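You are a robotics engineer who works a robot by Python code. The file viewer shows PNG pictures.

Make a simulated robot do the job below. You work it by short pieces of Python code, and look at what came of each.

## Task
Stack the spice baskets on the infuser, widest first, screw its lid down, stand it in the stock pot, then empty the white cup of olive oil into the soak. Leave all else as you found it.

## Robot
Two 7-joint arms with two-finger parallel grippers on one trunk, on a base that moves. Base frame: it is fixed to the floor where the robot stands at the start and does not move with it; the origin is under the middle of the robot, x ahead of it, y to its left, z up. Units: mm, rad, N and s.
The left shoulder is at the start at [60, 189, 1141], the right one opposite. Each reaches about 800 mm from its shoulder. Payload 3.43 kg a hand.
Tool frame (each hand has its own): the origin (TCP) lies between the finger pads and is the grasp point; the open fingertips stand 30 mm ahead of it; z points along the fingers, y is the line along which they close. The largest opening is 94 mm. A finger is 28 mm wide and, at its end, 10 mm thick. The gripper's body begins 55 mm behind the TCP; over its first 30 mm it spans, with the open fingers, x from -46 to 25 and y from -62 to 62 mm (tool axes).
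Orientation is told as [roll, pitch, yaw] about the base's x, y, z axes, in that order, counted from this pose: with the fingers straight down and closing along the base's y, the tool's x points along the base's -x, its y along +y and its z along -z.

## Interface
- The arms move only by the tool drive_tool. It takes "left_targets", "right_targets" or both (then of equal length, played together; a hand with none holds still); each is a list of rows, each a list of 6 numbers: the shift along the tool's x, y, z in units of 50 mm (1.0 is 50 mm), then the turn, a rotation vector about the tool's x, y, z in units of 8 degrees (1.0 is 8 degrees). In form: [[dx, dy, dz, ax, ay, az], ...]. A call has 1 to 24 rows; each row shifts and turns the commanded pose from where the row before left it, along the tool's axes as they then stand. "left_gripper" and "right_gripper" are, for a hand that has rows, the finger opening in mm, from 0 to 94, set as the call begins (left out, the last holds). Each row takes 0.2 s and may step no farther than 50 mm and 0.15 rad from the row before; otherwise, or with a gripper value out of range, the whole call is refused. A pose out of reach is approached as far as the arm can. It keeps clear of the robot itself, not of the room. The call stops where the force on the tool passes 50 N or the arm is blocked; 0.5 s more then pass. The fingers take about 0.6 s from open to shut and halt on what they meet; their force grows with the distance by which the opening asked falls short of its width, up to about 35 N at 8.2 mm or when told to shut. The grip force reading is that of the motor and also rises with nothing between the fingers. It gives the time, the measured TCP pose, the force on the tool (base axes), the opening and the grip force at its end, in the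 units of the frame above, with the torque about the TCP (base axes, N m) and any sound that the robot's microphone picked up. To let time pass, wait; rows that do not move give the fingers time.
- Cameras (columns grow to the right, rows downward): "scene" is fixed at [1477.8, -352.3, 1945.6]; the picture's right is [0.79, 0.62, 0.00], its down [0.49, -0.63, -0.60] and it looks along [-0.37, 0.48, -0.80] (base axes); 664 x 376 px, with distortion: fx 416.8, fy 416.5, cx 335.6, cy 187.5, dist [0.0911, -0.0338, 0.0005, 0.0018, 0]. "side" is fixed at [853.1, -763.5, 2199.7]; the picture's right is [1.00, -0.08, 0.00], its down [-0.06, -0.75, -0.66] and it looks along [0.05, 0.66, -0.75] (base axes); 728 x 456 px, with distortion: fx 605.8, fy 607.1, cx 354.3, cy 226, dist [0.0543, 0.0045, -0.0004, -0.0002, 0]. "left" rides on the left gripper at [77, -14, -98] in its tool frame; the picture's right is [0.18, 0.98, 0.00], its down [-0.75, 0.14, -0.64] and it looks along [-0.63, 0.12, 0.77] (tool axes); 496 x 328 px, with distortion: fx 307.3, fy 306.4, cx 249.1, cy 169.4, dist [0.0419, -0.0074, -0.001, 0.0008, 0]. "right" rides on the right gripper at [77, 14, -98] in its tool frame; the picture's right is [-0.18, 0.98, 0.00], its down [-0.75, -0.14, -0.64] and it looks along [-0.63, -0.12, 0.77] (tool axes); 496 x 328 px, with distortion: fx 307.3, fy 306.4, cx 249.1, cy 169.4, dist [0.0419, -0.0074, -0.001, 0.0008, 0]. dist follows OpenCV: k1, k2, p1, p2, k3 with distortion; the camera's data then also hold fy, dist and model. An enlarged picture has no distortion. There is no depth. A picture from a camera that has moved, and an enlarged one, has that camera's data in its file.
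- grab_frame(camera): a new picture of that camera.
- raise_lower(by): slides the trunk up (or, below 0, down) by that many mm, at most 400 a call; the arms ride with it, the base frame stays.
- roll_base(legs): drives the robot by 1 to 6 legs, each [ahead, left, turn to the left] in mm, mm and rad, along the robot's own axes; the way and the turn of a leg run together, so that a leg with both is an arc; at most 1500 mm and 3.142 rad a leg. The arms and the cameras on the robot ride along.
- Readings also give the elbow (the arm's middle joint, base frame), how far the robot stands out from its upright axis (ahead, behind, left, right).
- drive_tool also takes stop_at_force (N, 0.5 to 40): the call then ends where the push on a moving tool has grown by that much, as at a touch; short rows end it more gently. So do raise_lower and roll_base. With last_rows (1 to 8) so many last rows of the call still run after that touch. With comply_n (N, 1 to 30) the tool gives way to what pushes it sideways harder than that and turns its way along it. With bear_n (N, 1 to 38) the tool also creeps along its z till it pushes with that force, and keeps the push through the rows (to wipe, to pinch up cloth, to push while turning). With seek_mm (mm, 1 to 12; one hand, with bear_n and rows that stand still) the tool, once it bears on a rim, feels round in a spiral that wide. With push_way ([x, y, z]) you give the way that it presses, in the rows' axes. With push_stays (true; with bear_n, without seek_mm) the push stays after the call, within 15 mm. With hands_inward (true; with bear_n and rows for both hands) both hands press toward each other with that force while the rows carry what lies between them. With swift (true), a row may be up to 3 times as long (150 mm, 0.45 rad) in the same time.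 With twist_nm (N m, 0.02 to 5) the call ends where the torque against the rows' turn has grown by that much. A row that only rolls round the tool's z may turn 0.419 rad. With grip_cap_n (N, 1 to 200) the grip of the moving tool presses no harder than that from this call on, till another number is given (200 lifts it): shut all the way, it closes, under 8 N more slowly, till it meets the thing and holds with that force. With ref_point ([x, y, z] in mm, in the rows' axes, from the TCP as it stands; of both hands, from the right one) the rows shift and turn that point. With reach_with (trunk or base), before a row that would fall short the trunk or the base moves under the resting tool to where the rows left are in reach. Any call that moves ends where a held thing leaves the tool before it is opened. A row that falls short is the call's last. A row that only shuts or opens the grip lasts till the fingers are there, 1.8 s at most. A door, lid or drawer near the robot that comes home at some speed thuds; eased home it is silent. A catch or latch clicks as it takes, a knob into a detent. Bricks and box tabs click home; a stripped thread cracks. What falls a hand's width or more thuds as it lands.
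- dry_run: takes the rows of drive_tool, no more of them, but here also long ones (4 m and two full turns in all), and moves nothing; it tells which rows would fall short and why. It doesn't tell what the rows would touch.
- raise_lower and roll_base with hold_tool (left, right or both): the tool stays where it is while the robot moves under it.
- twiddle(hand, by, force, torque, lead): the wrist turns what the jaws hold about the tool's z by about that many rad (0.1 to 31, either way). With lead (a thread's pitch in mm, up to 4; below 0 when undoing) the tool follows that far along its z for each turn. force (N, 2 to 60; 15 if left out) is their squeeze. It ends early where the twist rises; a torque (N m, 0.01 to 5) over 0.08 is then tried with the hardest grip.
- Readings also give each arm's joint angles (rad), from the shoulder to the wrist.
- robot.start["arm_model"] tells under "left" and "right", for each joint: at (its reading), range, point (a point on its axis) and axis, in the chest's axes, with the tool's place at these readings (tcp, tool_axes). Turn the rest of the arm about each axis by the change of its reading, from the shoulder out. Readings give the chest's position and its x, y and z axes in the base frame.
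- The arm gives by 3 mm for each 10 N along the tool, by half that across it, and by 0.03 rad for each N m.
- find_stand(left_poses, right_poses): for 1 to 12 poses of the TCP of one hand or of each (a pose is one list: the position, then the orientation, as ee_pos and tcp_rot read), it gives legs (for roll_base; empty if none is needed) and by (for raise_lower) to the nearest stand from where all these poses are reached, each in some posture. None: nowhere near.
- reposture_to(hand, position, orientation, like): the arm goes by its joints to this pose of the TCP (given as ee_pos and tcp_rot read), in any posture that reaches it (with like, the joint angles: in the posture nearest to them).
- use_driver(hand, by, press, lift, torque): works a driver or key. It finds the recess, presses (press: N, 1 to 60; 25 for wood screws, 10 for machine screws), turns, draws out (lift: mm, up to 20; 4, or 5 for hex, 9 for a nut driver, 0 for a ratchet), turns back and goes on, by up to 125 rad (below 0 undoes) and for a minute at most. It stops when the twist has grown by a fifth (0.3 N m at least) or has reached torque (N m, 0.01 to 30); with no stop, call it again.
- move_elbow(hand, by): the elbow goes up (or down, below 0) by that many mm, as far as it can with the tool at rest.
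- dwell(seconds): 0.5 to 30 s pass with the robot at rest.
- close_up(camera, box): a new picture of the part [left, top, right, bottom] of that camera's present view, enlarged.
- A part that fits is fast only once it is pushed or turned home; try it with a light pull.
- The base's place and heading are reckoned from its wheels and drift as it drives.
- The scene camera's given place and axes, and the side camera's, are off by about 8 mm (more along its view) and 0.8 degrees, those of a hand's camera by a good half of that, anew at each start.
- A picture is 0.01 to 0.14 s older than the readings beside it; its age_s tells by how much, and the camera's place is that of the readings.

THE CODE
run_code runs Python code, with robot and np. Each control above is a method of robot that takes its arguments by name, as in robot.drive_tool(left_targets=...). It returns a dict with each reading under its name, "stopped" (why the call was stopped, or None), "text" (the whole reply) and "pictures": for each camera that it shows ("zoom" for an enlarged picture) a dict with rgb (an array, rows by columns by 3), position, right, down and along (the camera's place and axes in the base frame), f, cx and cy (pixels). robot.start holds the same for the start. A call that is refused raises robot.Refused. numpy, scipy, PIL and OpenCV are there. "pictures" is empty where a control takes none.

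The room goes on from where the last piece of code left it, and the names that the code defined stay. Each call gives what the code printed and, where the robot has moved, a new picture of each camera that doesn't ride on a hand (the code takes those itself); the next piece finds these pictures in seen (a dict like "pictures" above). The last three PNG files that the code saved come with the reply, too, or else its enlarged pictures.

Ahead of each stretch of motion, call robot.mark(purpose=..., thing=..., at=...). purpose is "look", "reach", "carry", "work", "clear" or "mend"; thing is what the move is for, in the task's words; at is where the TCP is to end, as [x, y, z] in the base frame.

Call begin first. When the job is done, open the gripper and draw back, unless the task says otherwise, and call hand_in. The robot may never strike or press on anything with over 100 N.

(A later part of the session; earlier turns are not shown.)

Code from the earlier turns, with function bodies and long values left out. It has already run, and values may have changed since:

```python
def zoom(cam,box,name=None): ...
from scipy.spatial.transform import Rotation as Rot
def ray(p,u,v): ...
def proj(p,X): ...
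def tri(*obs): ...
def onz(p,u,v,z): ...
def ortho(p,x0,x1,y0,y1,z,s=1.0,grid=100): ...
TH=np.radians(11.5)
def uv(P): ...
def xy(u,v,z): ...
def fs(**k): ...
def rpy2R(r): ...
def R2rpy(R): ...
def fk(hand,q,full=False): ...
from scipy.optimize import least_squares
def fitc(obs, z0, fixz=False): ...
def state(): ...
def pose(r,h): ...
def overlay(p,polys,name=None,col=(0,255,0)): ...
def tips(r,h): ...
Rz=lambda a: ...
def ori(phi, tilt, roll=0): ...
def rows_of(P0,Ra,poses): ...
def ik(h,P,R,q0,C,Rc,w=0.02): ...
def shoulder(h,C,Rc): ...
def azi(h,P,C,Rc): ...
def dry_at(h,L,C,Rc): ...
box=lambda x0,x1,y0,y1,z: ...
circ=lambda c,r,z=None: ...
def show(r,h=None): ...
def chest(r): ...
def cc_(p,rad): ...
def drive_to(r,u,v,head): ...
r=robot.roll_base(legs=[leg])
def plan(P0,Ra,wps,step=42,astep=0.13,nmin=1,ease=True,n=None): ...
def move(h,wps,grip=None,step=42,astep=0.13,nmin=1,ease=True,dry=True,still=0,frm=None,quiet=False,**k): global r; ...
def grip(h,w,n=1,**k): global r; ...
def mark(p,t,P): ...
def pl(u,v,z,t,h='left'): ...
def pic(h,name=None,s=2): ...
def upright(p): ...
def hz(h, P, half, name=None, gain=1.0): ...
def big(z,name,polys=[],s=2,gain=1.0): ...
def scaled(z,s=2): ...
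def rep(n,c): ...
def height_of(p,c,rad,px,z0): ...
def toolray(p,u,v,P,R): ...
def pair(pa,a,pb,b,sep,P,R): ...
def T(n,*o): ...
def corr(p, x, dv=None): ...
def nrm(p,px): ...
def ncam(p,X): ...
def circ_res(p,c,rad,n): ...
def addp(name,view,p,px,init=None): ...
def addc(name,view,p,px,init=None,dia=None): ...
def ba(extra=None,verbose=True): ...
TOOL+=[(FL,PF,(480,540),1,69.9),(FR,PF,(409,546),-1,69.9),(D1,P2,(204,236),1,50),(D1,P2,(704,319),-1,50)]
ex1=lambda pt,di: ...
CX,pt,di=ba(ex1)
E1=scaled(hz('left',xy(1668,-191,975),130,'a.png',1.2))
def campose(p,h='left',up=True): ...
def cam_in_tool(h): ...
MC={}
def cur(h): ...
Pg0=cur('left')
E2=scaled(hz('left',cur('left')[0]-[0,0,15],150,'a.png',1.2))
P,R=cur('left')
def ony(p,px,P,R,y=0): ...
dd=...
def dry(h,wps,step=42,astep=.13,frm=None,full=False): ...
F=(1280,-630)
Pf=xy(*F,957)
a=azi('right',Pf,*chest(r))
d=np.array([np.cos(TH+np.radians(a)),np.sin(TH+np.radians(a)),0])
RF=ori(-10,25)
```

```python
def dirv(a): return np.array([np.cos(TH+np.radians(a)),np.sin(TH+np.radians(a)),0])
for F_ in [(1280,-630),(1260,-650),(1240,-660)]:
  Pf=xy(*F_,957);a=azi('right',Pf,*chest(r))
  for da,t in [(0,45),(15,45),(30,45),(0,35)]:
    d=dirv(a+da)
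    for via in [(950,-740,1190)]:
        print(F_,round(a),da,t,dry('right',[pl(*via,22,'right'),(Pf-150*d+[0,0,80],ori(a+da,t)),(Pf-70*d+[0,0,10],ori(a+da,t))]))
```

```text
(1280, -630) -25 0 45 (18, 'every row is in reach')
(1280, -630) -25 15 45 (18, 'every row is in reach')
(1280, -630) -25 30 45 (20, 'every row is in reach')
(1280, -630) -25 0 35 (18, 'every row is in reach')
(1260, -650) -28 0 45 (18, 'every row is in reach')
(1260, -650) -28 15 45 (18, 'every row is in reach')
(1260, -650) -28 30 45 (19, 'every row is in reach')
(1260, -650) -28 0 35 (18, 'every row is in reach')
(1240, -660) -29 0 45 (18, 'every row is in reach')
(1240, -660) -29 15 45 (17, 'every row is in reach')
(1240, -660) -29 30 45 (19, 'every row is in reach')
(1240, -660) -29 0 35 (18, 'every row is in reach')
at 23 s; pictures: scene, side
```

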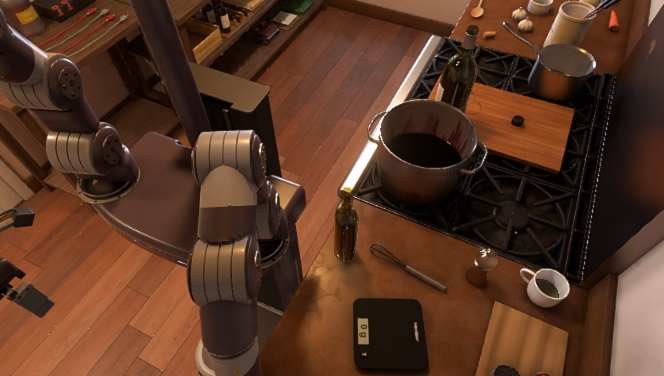

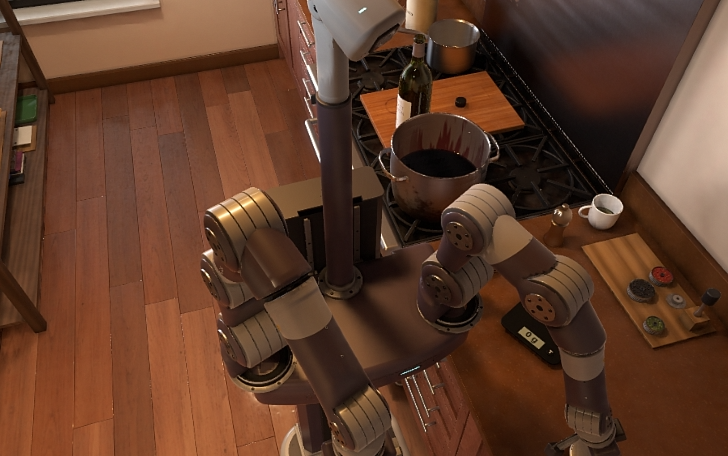

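```python
Pf=xy(*F,957);a=azi('right',Pf,*chest(r));d=dirv(a)
t=dry('right',[pl(950,-740,1190,22,'right'),(Pf-150*d+[0,0,80],ori(a,45)),(Pf-10*d+[0,0,-8],ori(a,45))]);print(t)
if 'every' in t[1]:
    P,R=cur('left')
    move('left',[(P+[0,0,-30],RF)],step=4,ease=False,stop_at_force=4)
    print(uv(cur('left')[0]))
    E4=scaled(hz('left',cur('left')[0]-[0,0,25],200,'a.png',1.2))
```

```text
(20, 'right hand would fall short: row 19, 20 (row 19: the arm would meet the other arm; short by 4.0 mm and 0.0 rad; no clear posture reaches the last pose from here; it does with the base 71.0 mm ahead an')
at 23 s; pictures: scene, side
```

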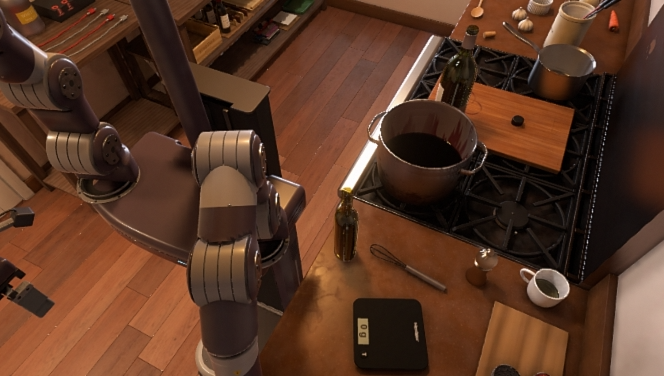

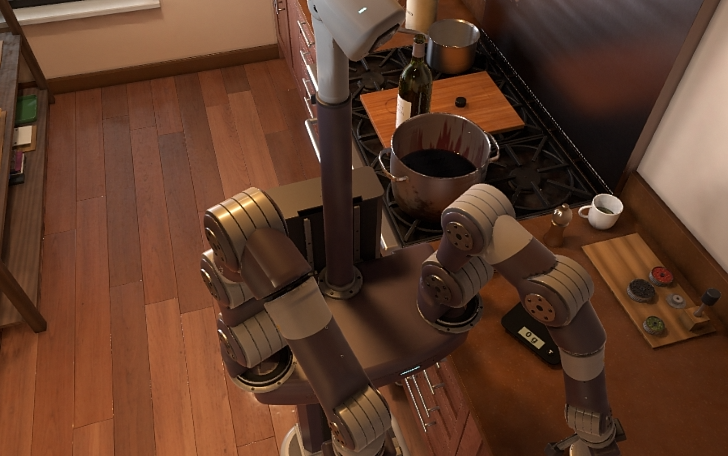

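```python
P,R=cur('left')
move('left',[(P+[0,0,-32],RF)],step=4,ease=False,stop_at_force=4)
print(uv(cur('left')[0]))
E4=scaled(hz('left',cur('left')[0]-[0,0,25],200,'a.png',1.2))
```

```text
t 24.4 stopped stopped in row 6 (left hand): the force on the tool changed by as much as was asked; the commanded pose now lies on the row's line, as far along as the tool got
left uv [1277.9 -630.1  978.9] tilt 25.0 F [0.1, 0.3, -2.3] T [-0.01, -0.02, -0.05] w 9.2 g 35.1 q [ 0.48  0.17  1.51  1.11 -1.36  0.35  2.22]
  | left joints allow a turn about the tool's z of: [6.283, -0.873]
  | stopped in row 6 (left hand): the force on the tool changed by as much as was asked; the commanded pose now lies on the row's line, as far along as the tool got
  rows 9 err [-0.2 -0.3 16.6] deg 0.20
[1277.561 -629.847  978.76 ]
at 24 s; pictures: scene, side, a.png
```

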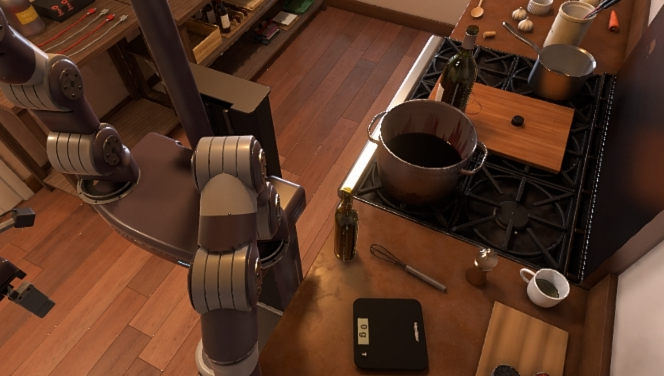

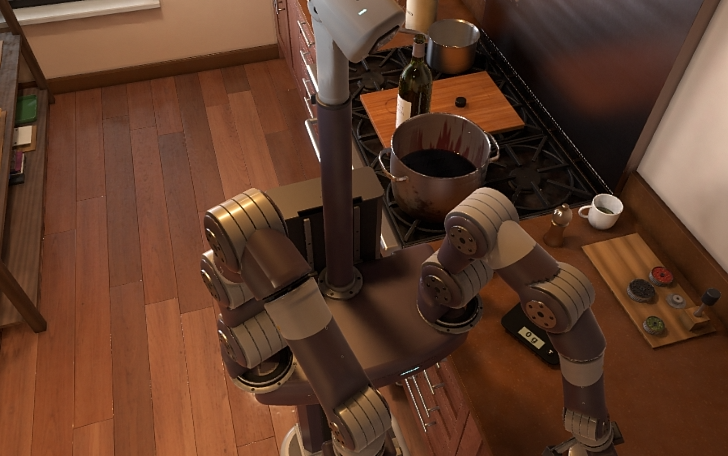

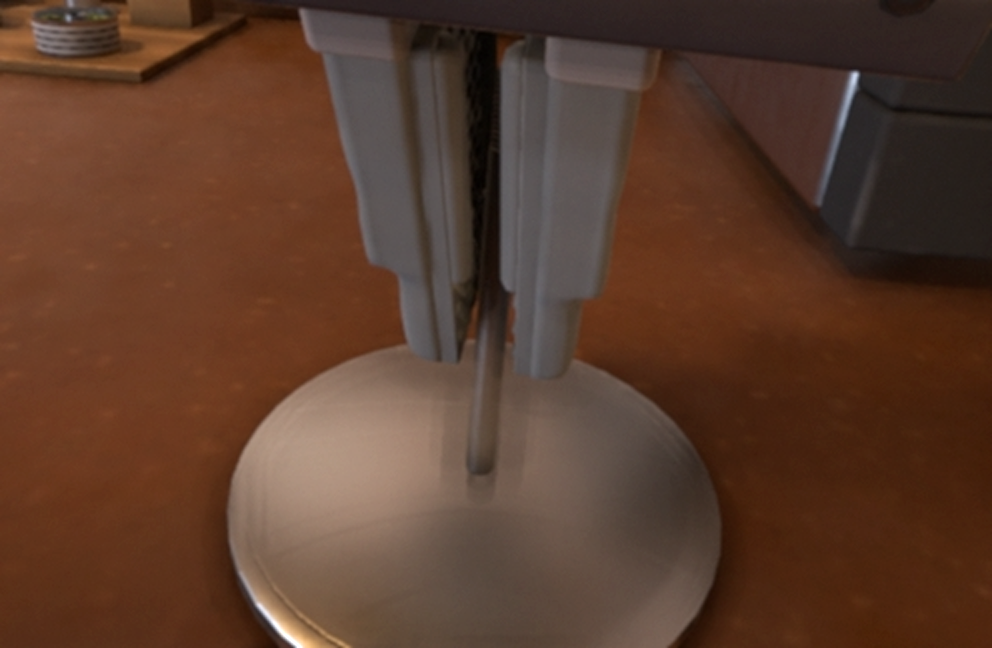

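```python
mark('clear','infuser',xy(1272,-629,1050))
grip('left',80,2)
PG1=cur('left')
G1=scaled(hz('left',PG1[0]-[0,0,25],200,'a.png',1.2));G1t=scaled(hz('left',PG1[0]+[0,0,20],50))
move('left',[(xy(1274,-629,1050),RF)],step=30)
PG2=cur('left');print(uv(PG2[0]))
G2=scaled(hz('left',xy(1279,-630,965),110,'b.png',1.2));G2t=scaled(hz('left',xy(1279,-630,1000),40,'c.png',1.2))
```

```text
t 25.3 stopped None
left uv [1278.4 -630.   980.4] tilt 25.0 F [0.0, 0.1, -0.3] T [-0.01, 0.02, 0.02] w 80.6 g 0.0 q [ 0.48  0.17  1.5   1.12 -1.36  0.35  2.22]
  | left joints allow a turn about the tool's z of: [6.283, -0.873]
t 26.8 stopped None
left uv [1273.8 -627.3 1050.3] tilt 25.0 F [-0.7, 0.6, -0.4] T [-0.04, 0.03, 0.0] w 80.6 g 0.2 q [ 0.47 -0.01  1.31  1.41 -1.19  0.37  2.04]
  | left joints allow a turn about the tool's z of: [5.934, -1.222]
  rows 5 err [-0.4  0.1 -1.8] deg 0.31
[1273.632 -628.87  1048.185]
at 27 s; pictures: scene, side, a.png, b.png, c.png
```

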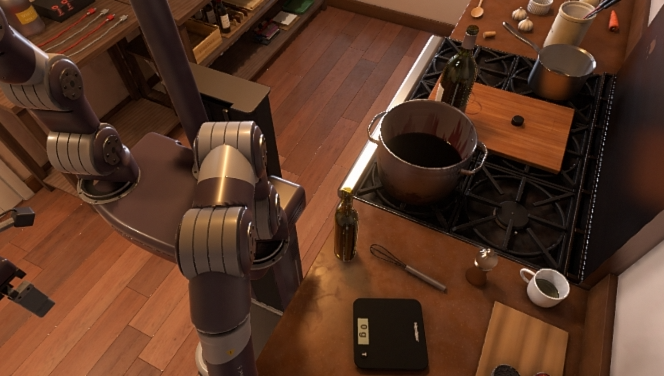

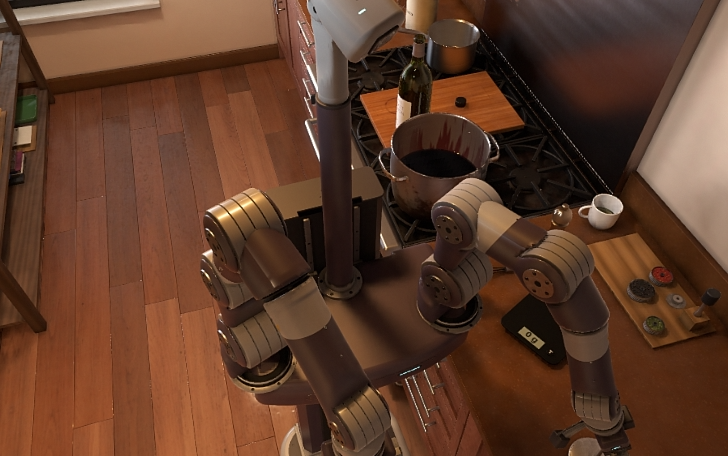

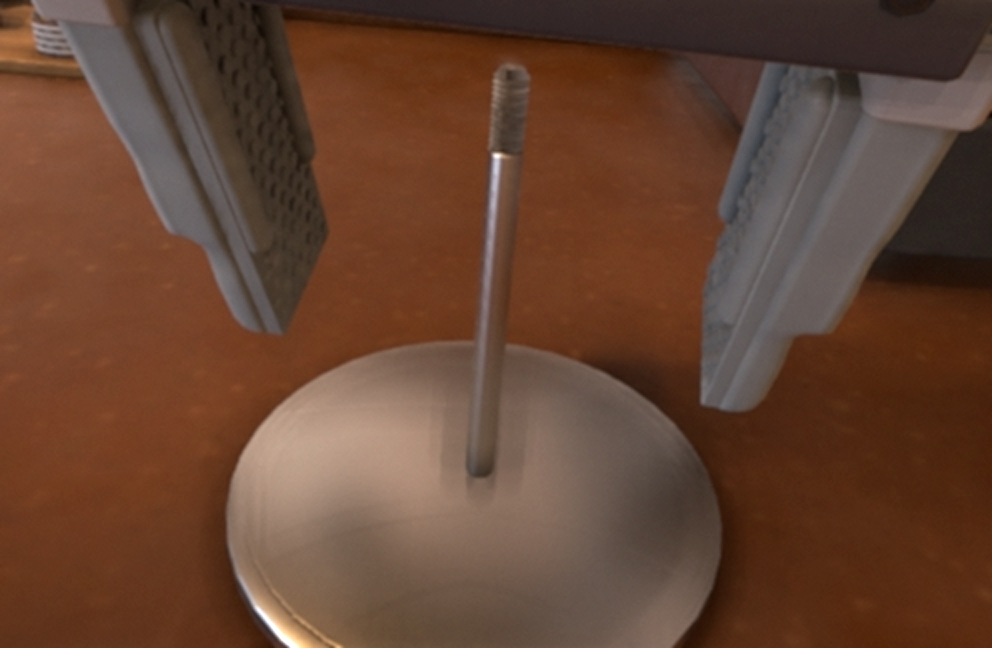

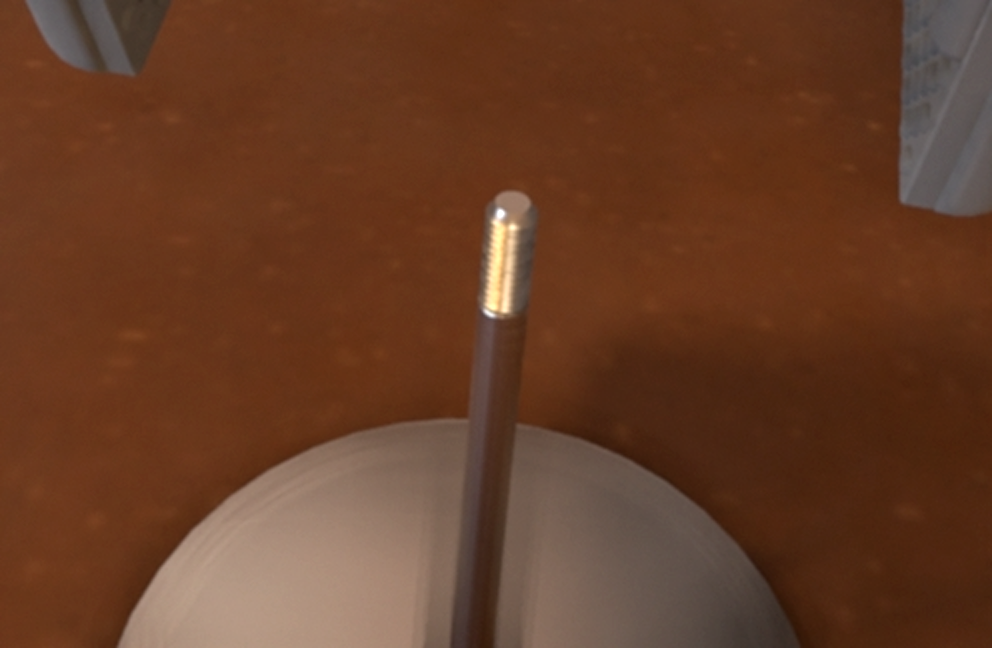

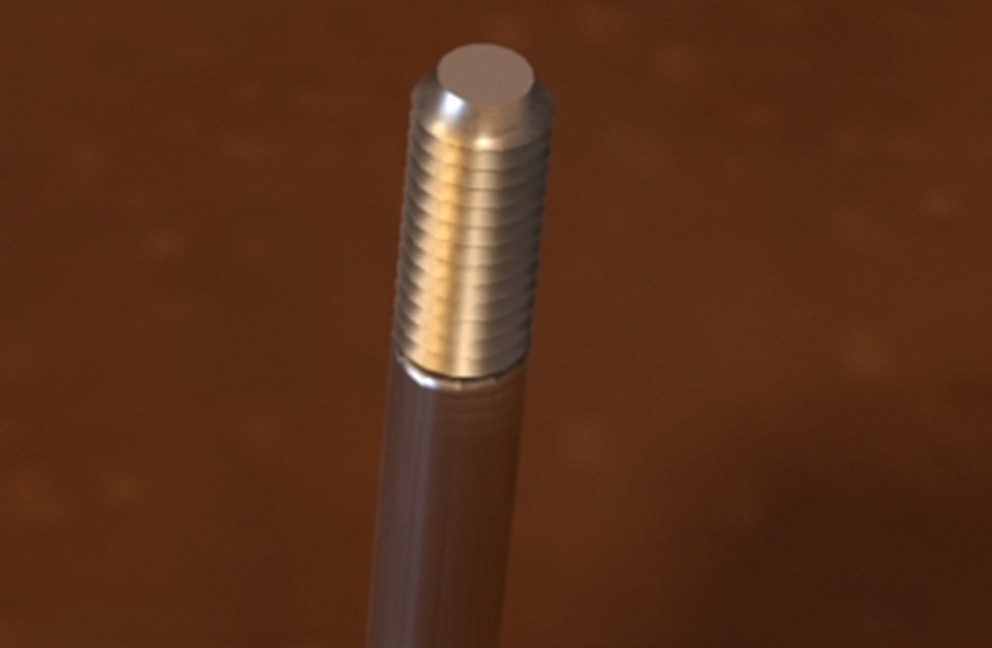

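```python
big(G1t,'a.png',s=1,gain=1.4)
G2d=scaled(hz('left',xy(1279,-630,925),110,'b.png',1.2))
print(G1['position'],G1t['position'])
```

```text
[1267.1 -380.5 1035.2] [1267.1 -380.5 1035.2]
at 27 s; pictures: a.png, b.png
```

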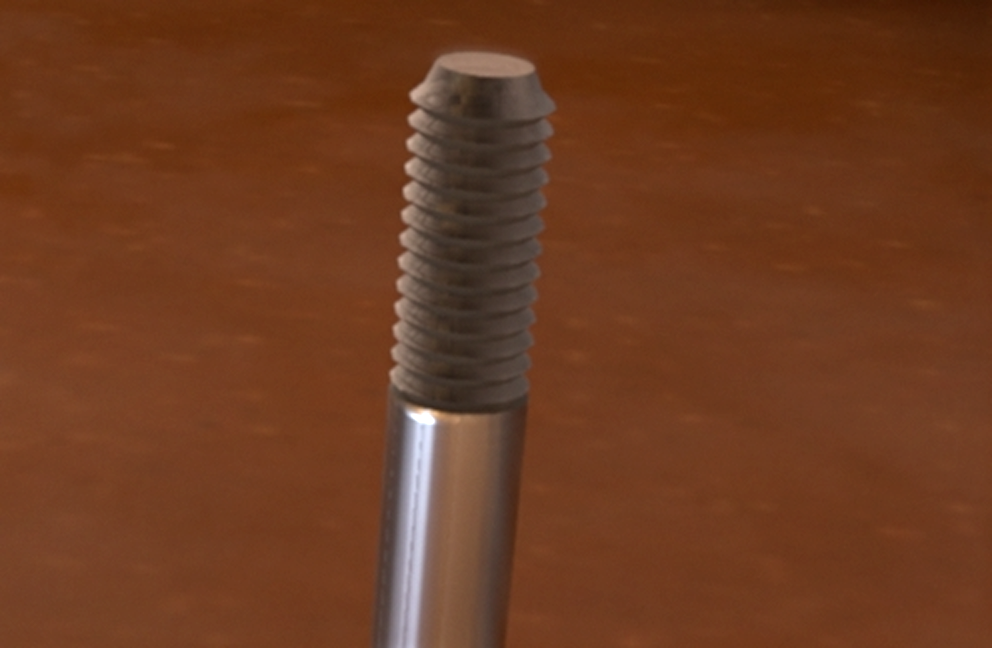

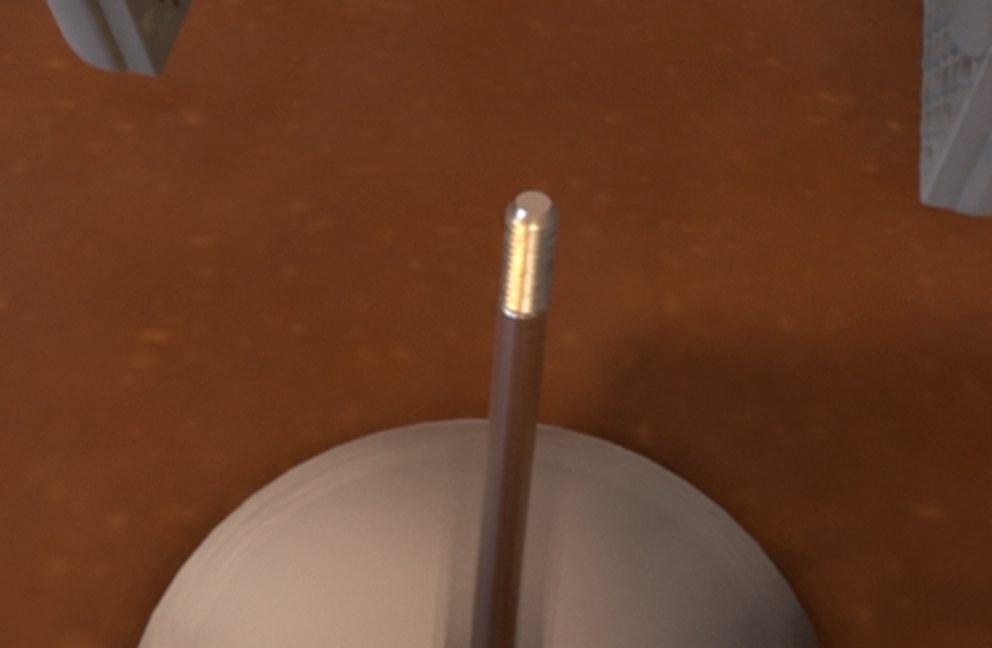

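```python
addp('topF',4,G1t,(485,64),xy(1279,-630,1008));addp('topF',5,G2t,(485,74))
addp('footF',4,G1,(480,467),xy(1279,-630,926))
addc('discF',4,G1,[(227,520),(245,450),(310,382),(400,347),(470,340),(570,358),(660,412),(710,480),(722,540)],xy(1279,-630,924),(98.3,1))
addc('discF',5,G2,[(118,645),(160,570),(240,490),(350,434),(450,418),(560,431),(680,490),(760,572),(800,643)])
addp('foot',3,E1,(449,568));addc('disc',3,E1,[(63,620),(90,525),(170,440),(270,393),(410,375),(540,390),(700,455),(785,545),(818,630)])
TOOL+=[(E1,Pg0,(341,398),1,27.9),(E1,Pg0,(571,438),-1,27.9),(G1,PG1,(282,334),1,80.6),(G1,PG1,(701,403),-1,80.6),(G2,PG2,(136,75),1,80.6),(G2,PG2,(901,203),-1,80.6)]
def campz(p):
    M=np.stack([-p['right'],-p['down'],p['along']],1);R=Rot.from_matrix(M@MC['left'].T).as_matrix();return p['position']-R@cam_in_tool('left'),R
TOOL=[(p,campz(p),px,s,w) for p,_,px,s,w in TOOL]
ex2=lambda pt,di:ex1(pt,di)+[*((pt['footF']-pt['discF'])[:2]/.3),*((pt['topF']-pt['footF'])[:2]/.3),((pt['topF']-pt['footF'])[2]-(pt['top']-pt['foot'])[2])/.2,((pt['topF']-pt['discF'])[2]-(pt['top']-pt['disc'])[2])/.2,(di['disc']-di['discF'])/.1]
CX,pt,di=ba(ex2)
print('post dia',142/G1t['f']*((pt['topF']-corr(G1t,CX)['position'])@G1t['along']))
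```

```text
cam deg [-0.35  0.3  -0.18] mm [ 0.7  1.3 -6.6] +- [0.2  0.22 0.12] [0.8 2.  2.3] pad [10.4 28.   0.8] cost 39.7 213
red [1694.6 -281.8  948.1] [2.6 1.2 2.3] 50.1
black [1621.2 -303.   948.1] [2.4 1.1 2.3] 59.0
green [1589.7 -396.5  948.2] [2.5 1.2 2.3] 41.1
lid [1689.1 -350.3  940.6] [2.8 1.2 2.4] 
g1 [1708.  -267.5  946.4] [3.  1.3 2.6] 
g2 [1688.6 -261.8  946.2] [2.9 1.3 2.5] 
g3 [1687.8 -291.6  945.7] [2.8 1.2 2.5] 
disc [1667.3 -190.9  932.6] [2.3 1.3 2.2] 98.1
foot [1667.1 -190.9  934.6] [2.3 1.3 2.2] 
top [1667.1 -190.7 1017.5] [2.4 1.3 2.1] 
topF [1278.6 -630.5 1008.3] [2.5 0.6 2.1] 
footF [1278.7 -630.9  925.4] [2.5 0.6 2.2] 
discF [1278.7 -630.9  923.4] [2.5 0.6 2.2] 98.1
{1: ([-0.0, 0.02, 0.08], [0.3, 1.1, -0.2]), 2: ([-0.03, -0.03, -0.03], [-0.8, -0.7, 0.3]), 3: ([-0.04, -0.05, -0.02], [0.4, -0.2, -0.1]), 4: ([0.04, 0.0, -0.0], [-0.0, -0.0, -0.4]), 5: ([0.02, 0.04, 0.0], [0.0, 0.0, 0.4])}
[('red', 1, 0.9), ('red', 2, 2.0), ('red', 1, 0.3), ('red', 2, 0.1), ('black', 1, 1.1), ('black', 1, 0.2), ('black', 2, 0.5), ('green', 1, 1.1), ('green', 1, 0.4), ('lid', 1, 0.6), ('lid', 2, 0.3), ('g1', 1, 0.2), ('g1', 2, 0.1), ('g2', 1, 0.1), ('g2', 2, 0.1), ('g3', 1, 0.3), ('g3', 2, 0.2), ('disc', 1, 1.6), ('disc', 2, 1.3), ('disc', 1, 1.8), ('foot', 2, 0.6), ('top', 2, 0.6), ('topF', 4, 0.5), ('topF', 5, 0.6), ('footF', 4, 0.5), ('discF', 4, 1.1), ('discF', 5, 0.6), ('foot', 3, 0.8), ('disc', 3, 2.5)]
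post dia 5.665329613732661
at 27 s; pictures: none, as the robot has not moved
```

```python
def gpose(c,z,t=25,a=7,phi=None):
    ph=azi('left',c,*chest(r)) if phi is None else phi
    P=np.array(c,float)-a*dirv(ph);P[2]=z;return P,ori(ph,t)
Pb,Rb=gpose(pt['black'],964)
mark('reach','widest spice basket',Pb)
move('left',[(xy(1440,-470,1070),ori(-4,25)),(Pb+[0,0,42]-18*dirv(4),Rb)])
H1=scaled(hz('left',pt['black']+[0,0,-3],130));print(uv(cur('left')[0]))
big(corr(H1,CX),'a.png',[circ(pt['black'],di['black']/2),[pt['black']],circ(pt['red'],di['red']/2),[pt['lid']]],s=1,gain=1.3)
pic('left','b.png');
```

```text
t 31.9 stopped None
left uv [1597.5 -302.2 1007.1] tilt 24.6 F [1.0, 1.4, 0.2] T [-0.04, 0.08, 0.02] w 80.6 g 0.1 q [ 1.64  1.22 -0.18  1.62  0.04  0.05 -0.04]
  | left joints allow a turn about the tool's z of: [3.142, -3.142]
  rows 14 err [1.3 3.  1. ] deg 0.30
[1597.524 -301.726 1007.047]
at 32 s; pictures: scene, side, a.png, b.png
```

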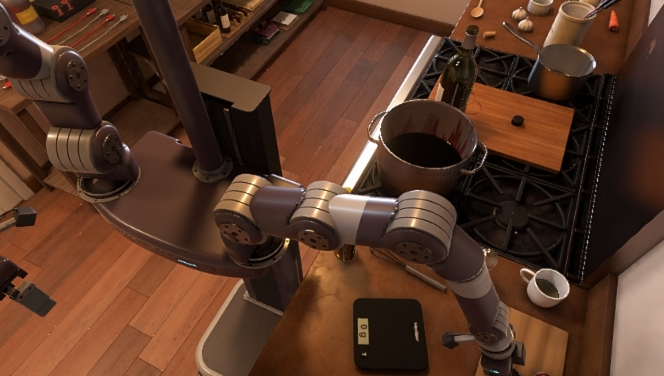

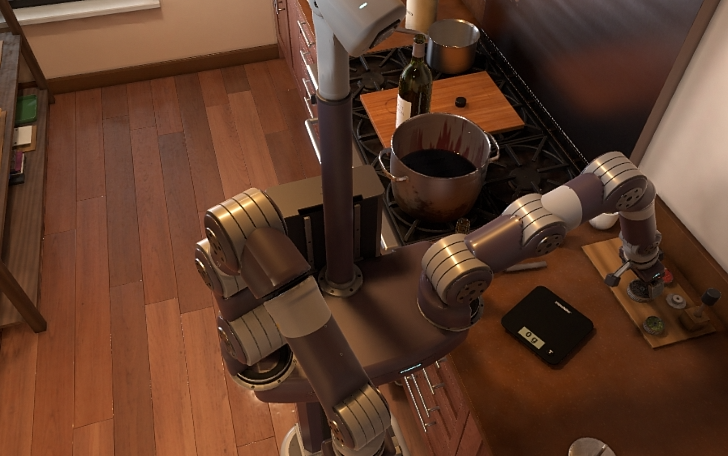

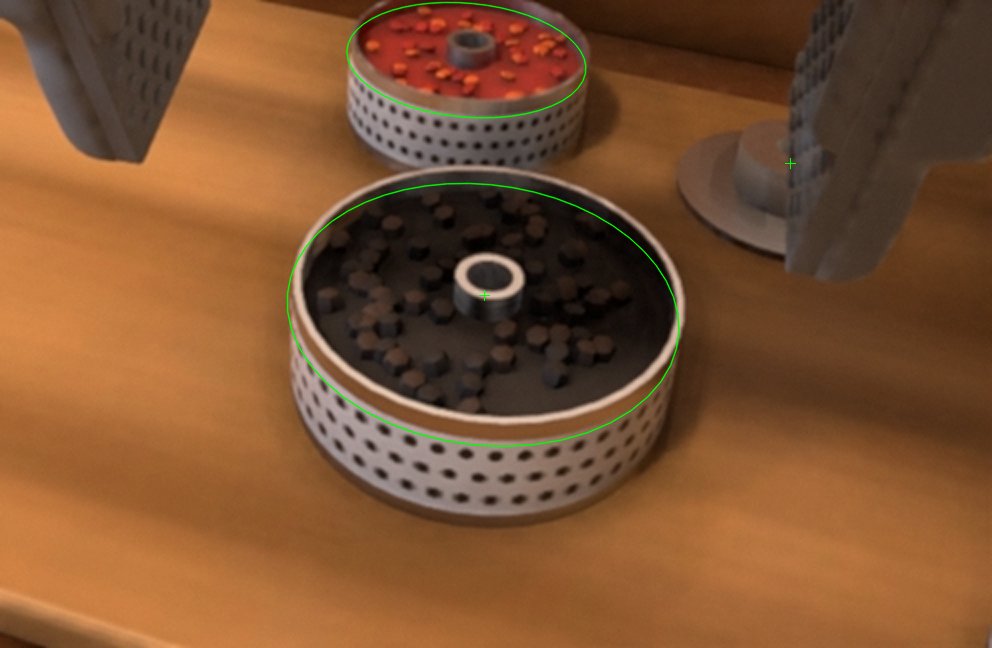

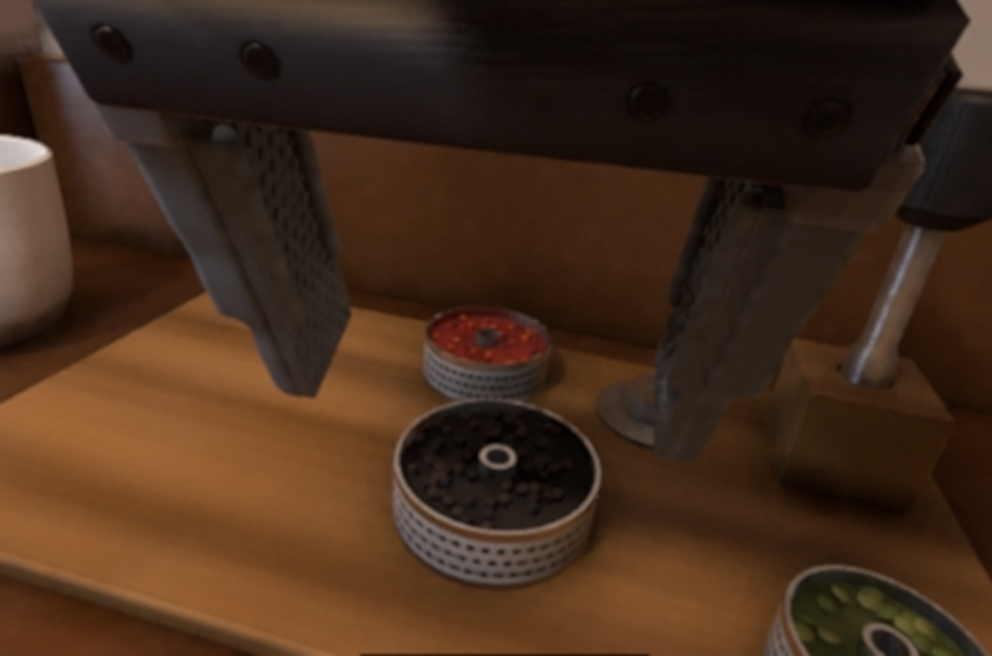

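```python
def fit_known(p,px,dia,c0,hub=None,tilt=False):
    q=corr(p,CX);n=nrm(p,px)
    def f(c):
        e=circ_res(q,c,dia/2,n)
        if hub is not None: e=np.r_[e,2*(ncam(q,c)-nrm(p,hub)).ravel()]
        return e*p['f']
    s=least_squares(f,c0);return s.x,np.abs(s.fun).max()
hb=[(294,280),(320,225),(390,180),(470,165),(560,179),(640,226),(684,300),(665,366),(590,411),(510,423),(410,403),(325,350)]
c,e=fit_known(H1,hb,di['black'],pt['black'],(489,276));print(uv(c),e)
print('bottom',height_of(corr(H1,CX),c,di['black']/2,[(490,524),(400,505),(590,500)],930))
HK=scaled(hz('left',xy(1683,-415,1000),90,'a.png',1.8))
```

```text
[1623.496 -303.319  950.034] 3.2782184829324215
bottom 931.519416603978
at 32 s; pictures: a.png
```

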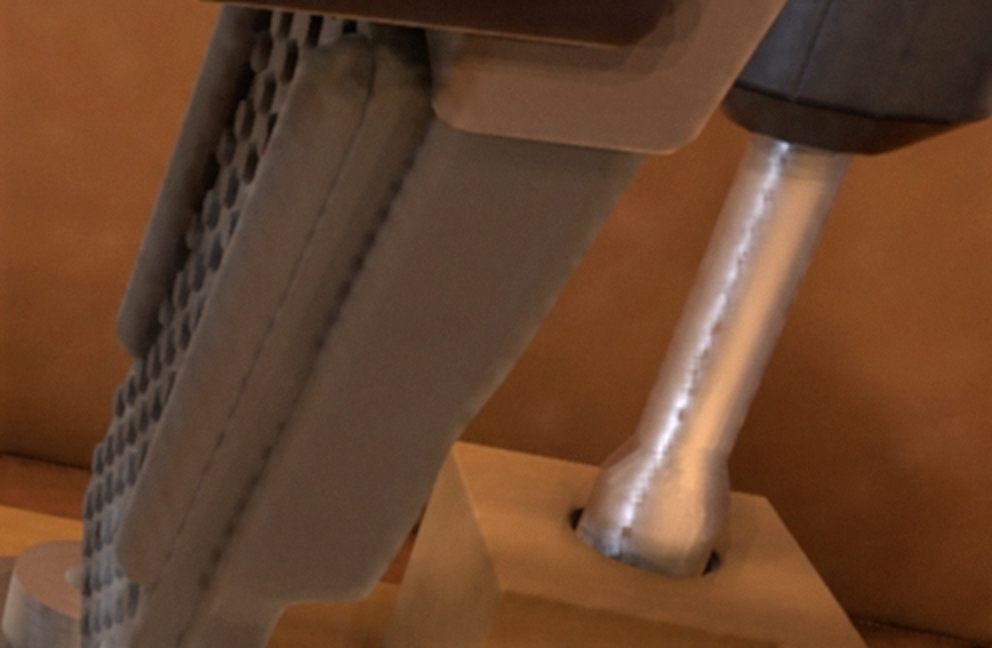

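```python
Pb,Rb=gpose(c,966)
move('left',[(Pb,Rb)],step=18,grip=74)
H2=scaled(hz('left',c+[0,0,-3],130));PH2=cur('left')
big(corr(H2,CX),'a.png',[circ(c,di['black']/2),[c]],s=1,gain=1.3)
```

```text
t 33.8 stopped None
left uv [1614.4 -303.6  966. ] tilt 25.0 F [-0.3, 0.8, 0.0] T [0.01, 0.01, 0.02] w 74.4 g 0.2 q [ 1.63  1.35 -0.18  1.46  0.    0.07 -0.01]
  | left joints allow a turn about the tool's z of: [3.142, -3.142]
  rows 5 err [-1.9 -1.7 -1.3] deg 0.35
at 34 s; pictures: scene, side, a.png
```

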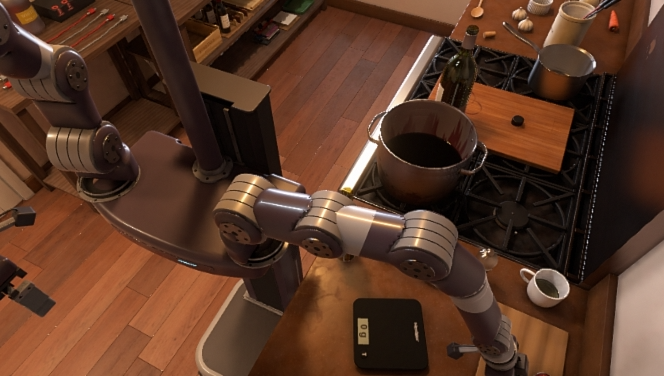

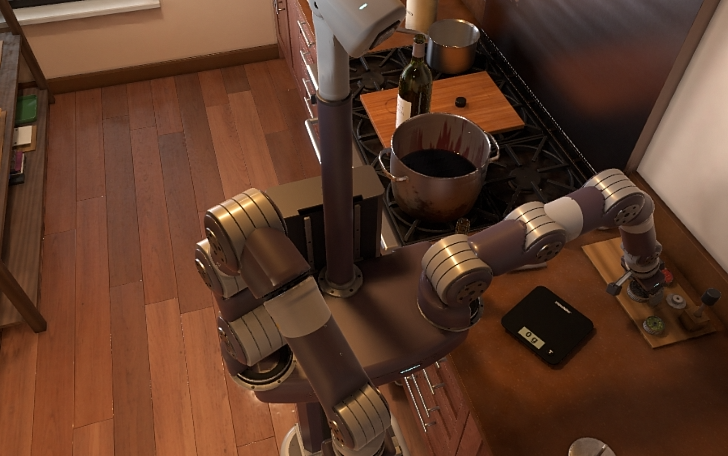

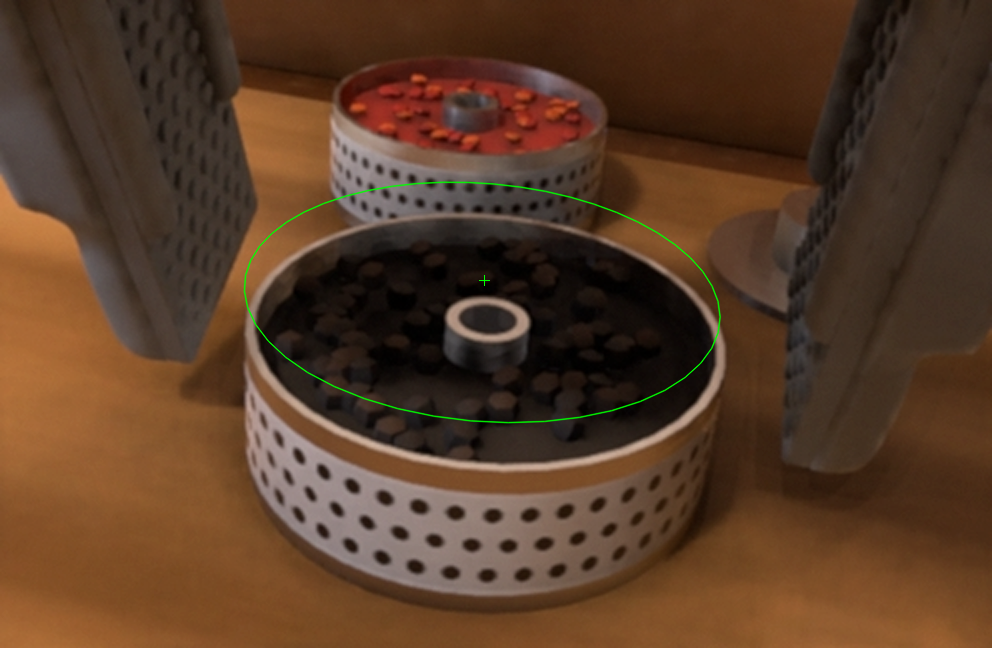

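```python
print(H1['age_s'],H2['age_s'],H2['position'])
H3=scaled(hz('left',c+[0,0,-3],130));print(H3['age_s'],H3['position'],np.abs(H3['rgb'].astype(int)-H2['rgb']).mean())
big(corr(H3,CX),'a.png',[circ(c,di['black']/2),[c]],s=1,gain=1.3)
hb2=[(247,330),(275,267),(350,226),(450,212),(570,228),(680,285),(724,365),(690,425),(620,459),(520,470),(400,457),(290,400)]
c2,e=fit_known(H2,hb2,di['black'],c,(487,319));print(uv(c2),e,height_of(corr(H2,CX),c2,di['black']/2,[(490,608),(380,590),(610,588)],930))
P,R=cur('left');print(uv(P),R.T@(c2-P),pose(r,'left')[0],r['left_tcp_rot'],R2rpy(R))
C,Rc=chest(r);Pk,Rk=fk('left',r['left_joint angles']);print(uv(C+Rc@Pk),R2rpy(Rc@Rk),r['chest axes'])
```

```text
0.053 0.041 [1539.5  -19.9 1020. ]
0.041 [1539.5  -19.9 1020. ] 4.759351042911191
[1620.696 -304.741  946.258] 3.7763766628734716 927.4830424974169
[1614.639 -305.467  964.72 ] [ 2.342  0.328 19.299] [1642.5   24.3  966. ] [-0.001, -0.437, 0.262] [ 0.002 -0.439  0.26 ]
[1614.32  -303.6    965.683] [ 0.002 -0.437  0.261] [[0.2024, -0.9793, 0.0001], [0.9793, 0.2024, -0.0018], [0.0018, 0.0004, 1.0]]
at 34 s; pictures: a.png
```

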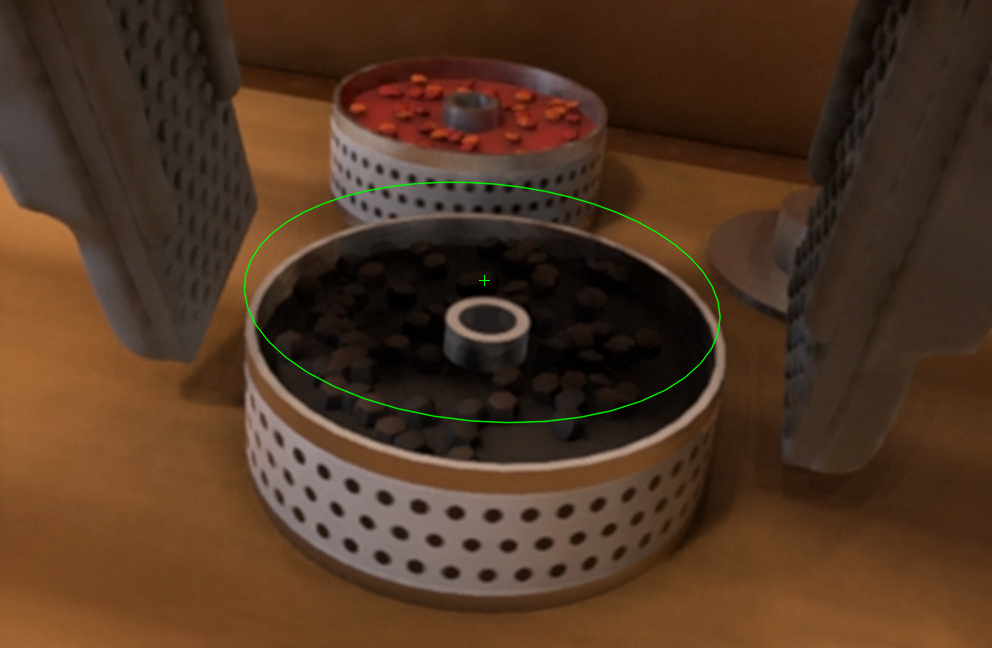

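```python
def toolpic(p,h='left',cx=None):
    # the picture's camera in the tool frame (free of the pose noise), upright pictures only
    q=dict(p);M=MC[h]*[-1,-1,1];q['right'],q['down'],q['along']=M.T;q['position']=cam_in_tool(h)
    return corr(q,CX if cx is None else cx)
def est(h):
    # mean of the three pose sources
    P1,R1=cur(h);P2,R2=pose(r,h);C,Rc=chest(r);Pk,Rk=fk(h,r[h+'_joint angles'])
    return (P1+P2)/2,Rot.from_matrix([R1,R2,Rc@Rk]).mean().as_matrix()
def wpic(p,PR,h='left',cx=None):
    q=toolpic(p,h,cx);P,R=PR
    for k in ['right','down','along']: q[k]=R@q[k]
    q['position']=P+R@q['position'];return q
grip('left',52,1)
mark('carry','widest spice basket',xy(1272,-629,962))
P,R=est('left')
H4=scaled(hz('left',c2+[0,0,-3],130,'a.png',1.3))
move('left',[(P+[0,0,45]-8*dirv(4),Rb)],step=25,frm=(P,R))
P,R=est('left');H5=scaled(hz('left',P+R@[2.3,0,22],130,'b.png',1.3))
```

```text
t 34.6 stopped None
left uv [1615.4 -305.4  964.9] tilt 24.9 F [-0.7, 0.0, 1.3] T [0.01, 0.02, 0.04] w 58.8 g 27.7 q [ 1.63  1.36 -0.18  1.46 -0.01  0.08  0.  ]
  | left joints allow a turn about the tool's z of: [3.142, -3.142]
t 35.8 stopped None
left uv [1607.5 -304.4 1010.3] tilt 25.0 F [0.1, -0.1, -0.1] T [0.01, -0.02, -0.01] w 58.8 g 27.6 q [ 1.63  1.21 -0.18  1.58 -0.    0.09 -0.  ]
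  | left joints allow a turn about the tool's z of: [3.142, -3.142]
  rows 4 err [-0.4  0.8  0.2] deg 0.30
at 36 s; pictures: scene, side, a.png, b.png
```

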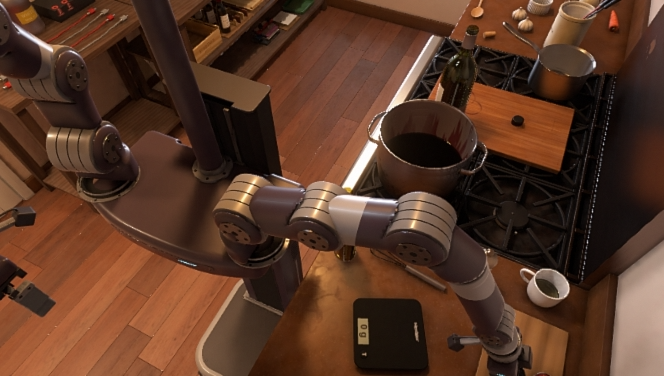

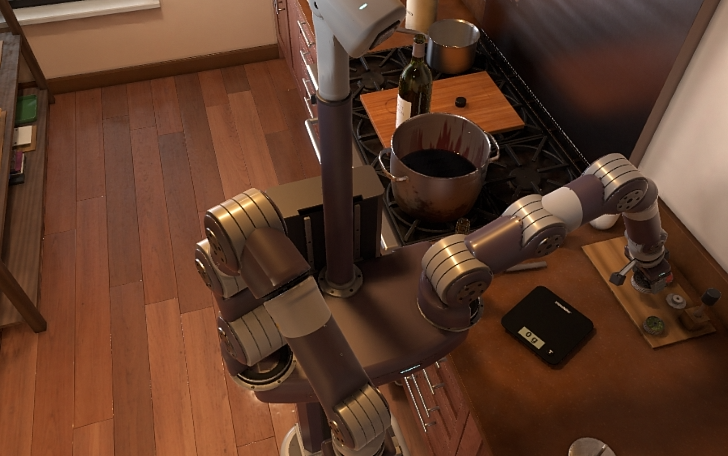

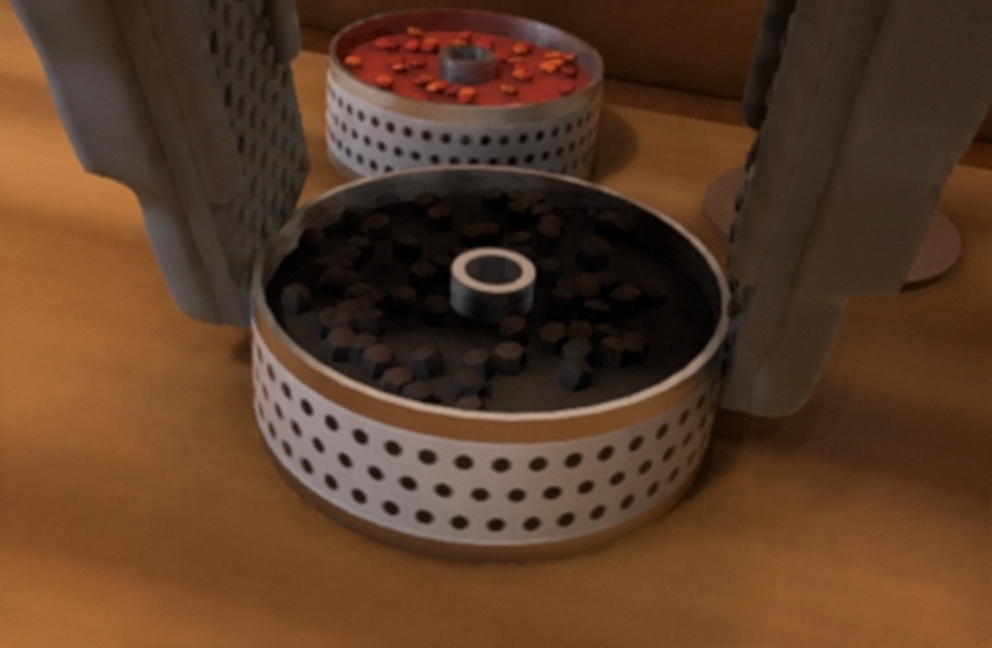

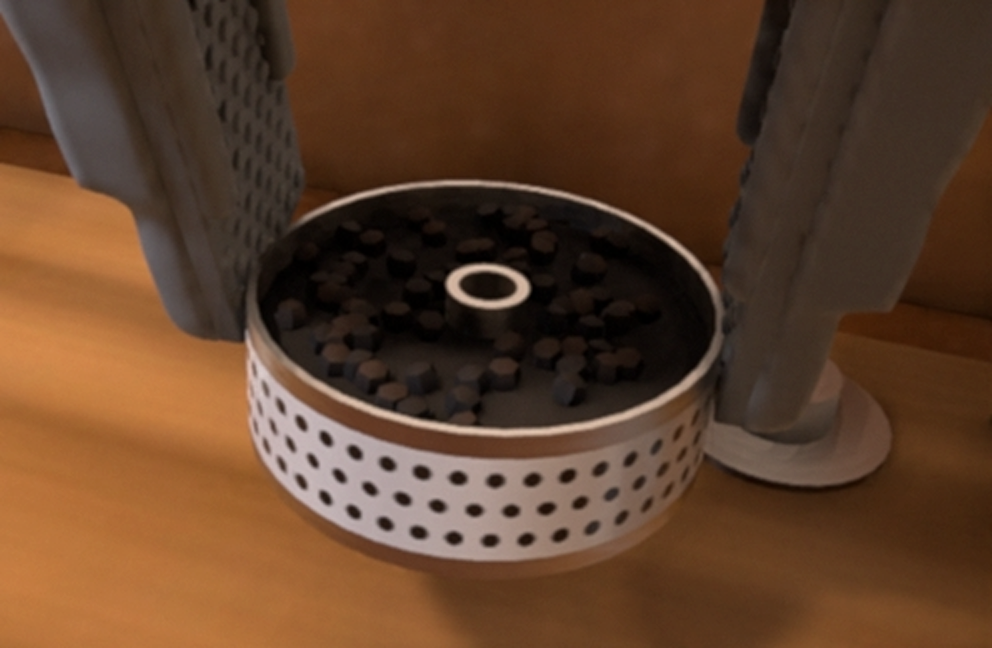

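```python
from scipy.ndimage import map_coordinates,gaussian_filter
def circ3(c,n,rad,N=72):
    n=n/np.linalg.norm(n);a=np.cross(n,[0.3,1,0.1]);a/=np.linalg.norm(a);b=np.cross(n,a);t=np.linspace(0,2*np.pi,N+1)
    return c+rad*(np.outer(np.cos(t),a)+np.outer(np.sin(t),b))
def snap(q,c,n,rad,win=8,sign=-1,N=90,color=False):
    g=gaussian_filter(q['rgb'].astype(float),(1,1,0));X=circ3(c,n,rad,N)[:-1];p=proj(q,X);t=np.roll(p,-1,0)-np.roll(p,1,0);t/=np.linalg.norm(t,axis=1)[:,None]
    nr=np.stack([t[:,1],-t[:,0]],1);nr*=np.sign(((p-p.mean(0))*nr).sum(1))[:,None];s=np.arange(-win,win+.01,.25);out=[]
    for a,b in zip(p,nr):
        xy_=a+np.outer(s,b)
        if xy_.min()<2 or xy_[:,0].max()>g.shape[1]-3 or xy_[:,1].max()>g.shape[0]-3: continue
        pr=np.stack([map_coordinates(g[...,k],[xy_[:,1],xy_[:,0]],order=3 if 0 else 1) for k in range(3)],1);d=np.gradient(pr,axis=0)
        e=np.linalg.norm(d,axis=1) if color else sign*d.mean(1);e=gaussian_filter(e,2);i=e.argmax()
        if 1<i<len(s)-2 and e[i]>0.35: out.append(xy_[i])
    return np.array(out)
def res3(q,c,n,rad,px):
    n=n/np.linalg.norm(n);nn=nrm(q,px);d=nn[:,:1]*q['right']+nn[:,1:]*q['down']+q['along'];Q=q['position']+d*(((c-q['position'])@n)/(d@n))[:,None]
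    e=Q-c;e/=np.linalg.norm(e,axis=1)[:,None];X=c+e*rad;t=np.cross(n,e);a=ncam(q,X);b=ncam(q,X+t*.1)-a;b/=np.linalg.norm(b,axis=1)[:,None]
    return ((nn-a)[:,0]*b[:,1]-(nn-a)[:,1]*b[:,0])*q['f']
def ringfit(q,c,n,rad,wins=(14,6,3),freen=True,sign=-1,color=False,px=None,hub=None):
    n=np.array(n,float)/np.linalg.norm(n);a=np.cross(n,[0.3,1,0.1]);a/=np.linalg.norm(a);b=np.cross(n,a);x=np.r_[c,0,0]
    nn=lambda x:n+(x[3]*a+x[4]*b)
    for w in ([None] if px is not None else [])+list(wins):
        P_=np.array(px,float) if w is None else snap(q,x[:3],nn(x),rad,w,sign,color=color)
        def f(x):
            e=np.r_[res3(q,x[:3],nn(x),rad,P_),x[3:]*(1 if freen else 1e4)]
            if hub is not None: e=np.r_[e,(proj(q,x[:3])[0]-hub)]
            return e
        s=least_squares(f,x,loss='cauchy' if w else 'linear',f_scale=1.0,x_scale=[1,1,1,.02,.02]);x=s.x
    n2=nn(x)/np.linalg.norm(nn(x));return x[:3],n2,(len(P_),round(float(np.median(np.abs(s.fun[:len(P_)]))),2))
upT=R.T@[0,0,1]
q=toolpic(H2);print('on board',ringfit(q,np.array([2.3,.3,19.3]),upT,29.5,(6,3),px=hb2),upT)
q=toolpic(H5);cb,nb,e=ringfit(q,np.array([2.3,.3,19.3]),upT,29.5,(10,5,3));print('held',cb,nb,e,np.degrees(np.arccos(nb@upT)))
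big(q,'a.png',[circ3(cb,nb,29.5),circ3(cb,nb,3.65),circ3(cb-18.7*nb,nb,29.5)],s=1,gain=1.3)
```

```text
on board (array([ 2.265,  0.362, 19.254]), array([-0.421,  0.004, -0.907]), (87, 0.22)) [-0.423  0.002 -0.906]
held [ 1.477 -0.201 19.379] [-0.419  0.011 -0.908] (76, 0.17) 0.610044347984966
at 36 s; pictures: a.png
```

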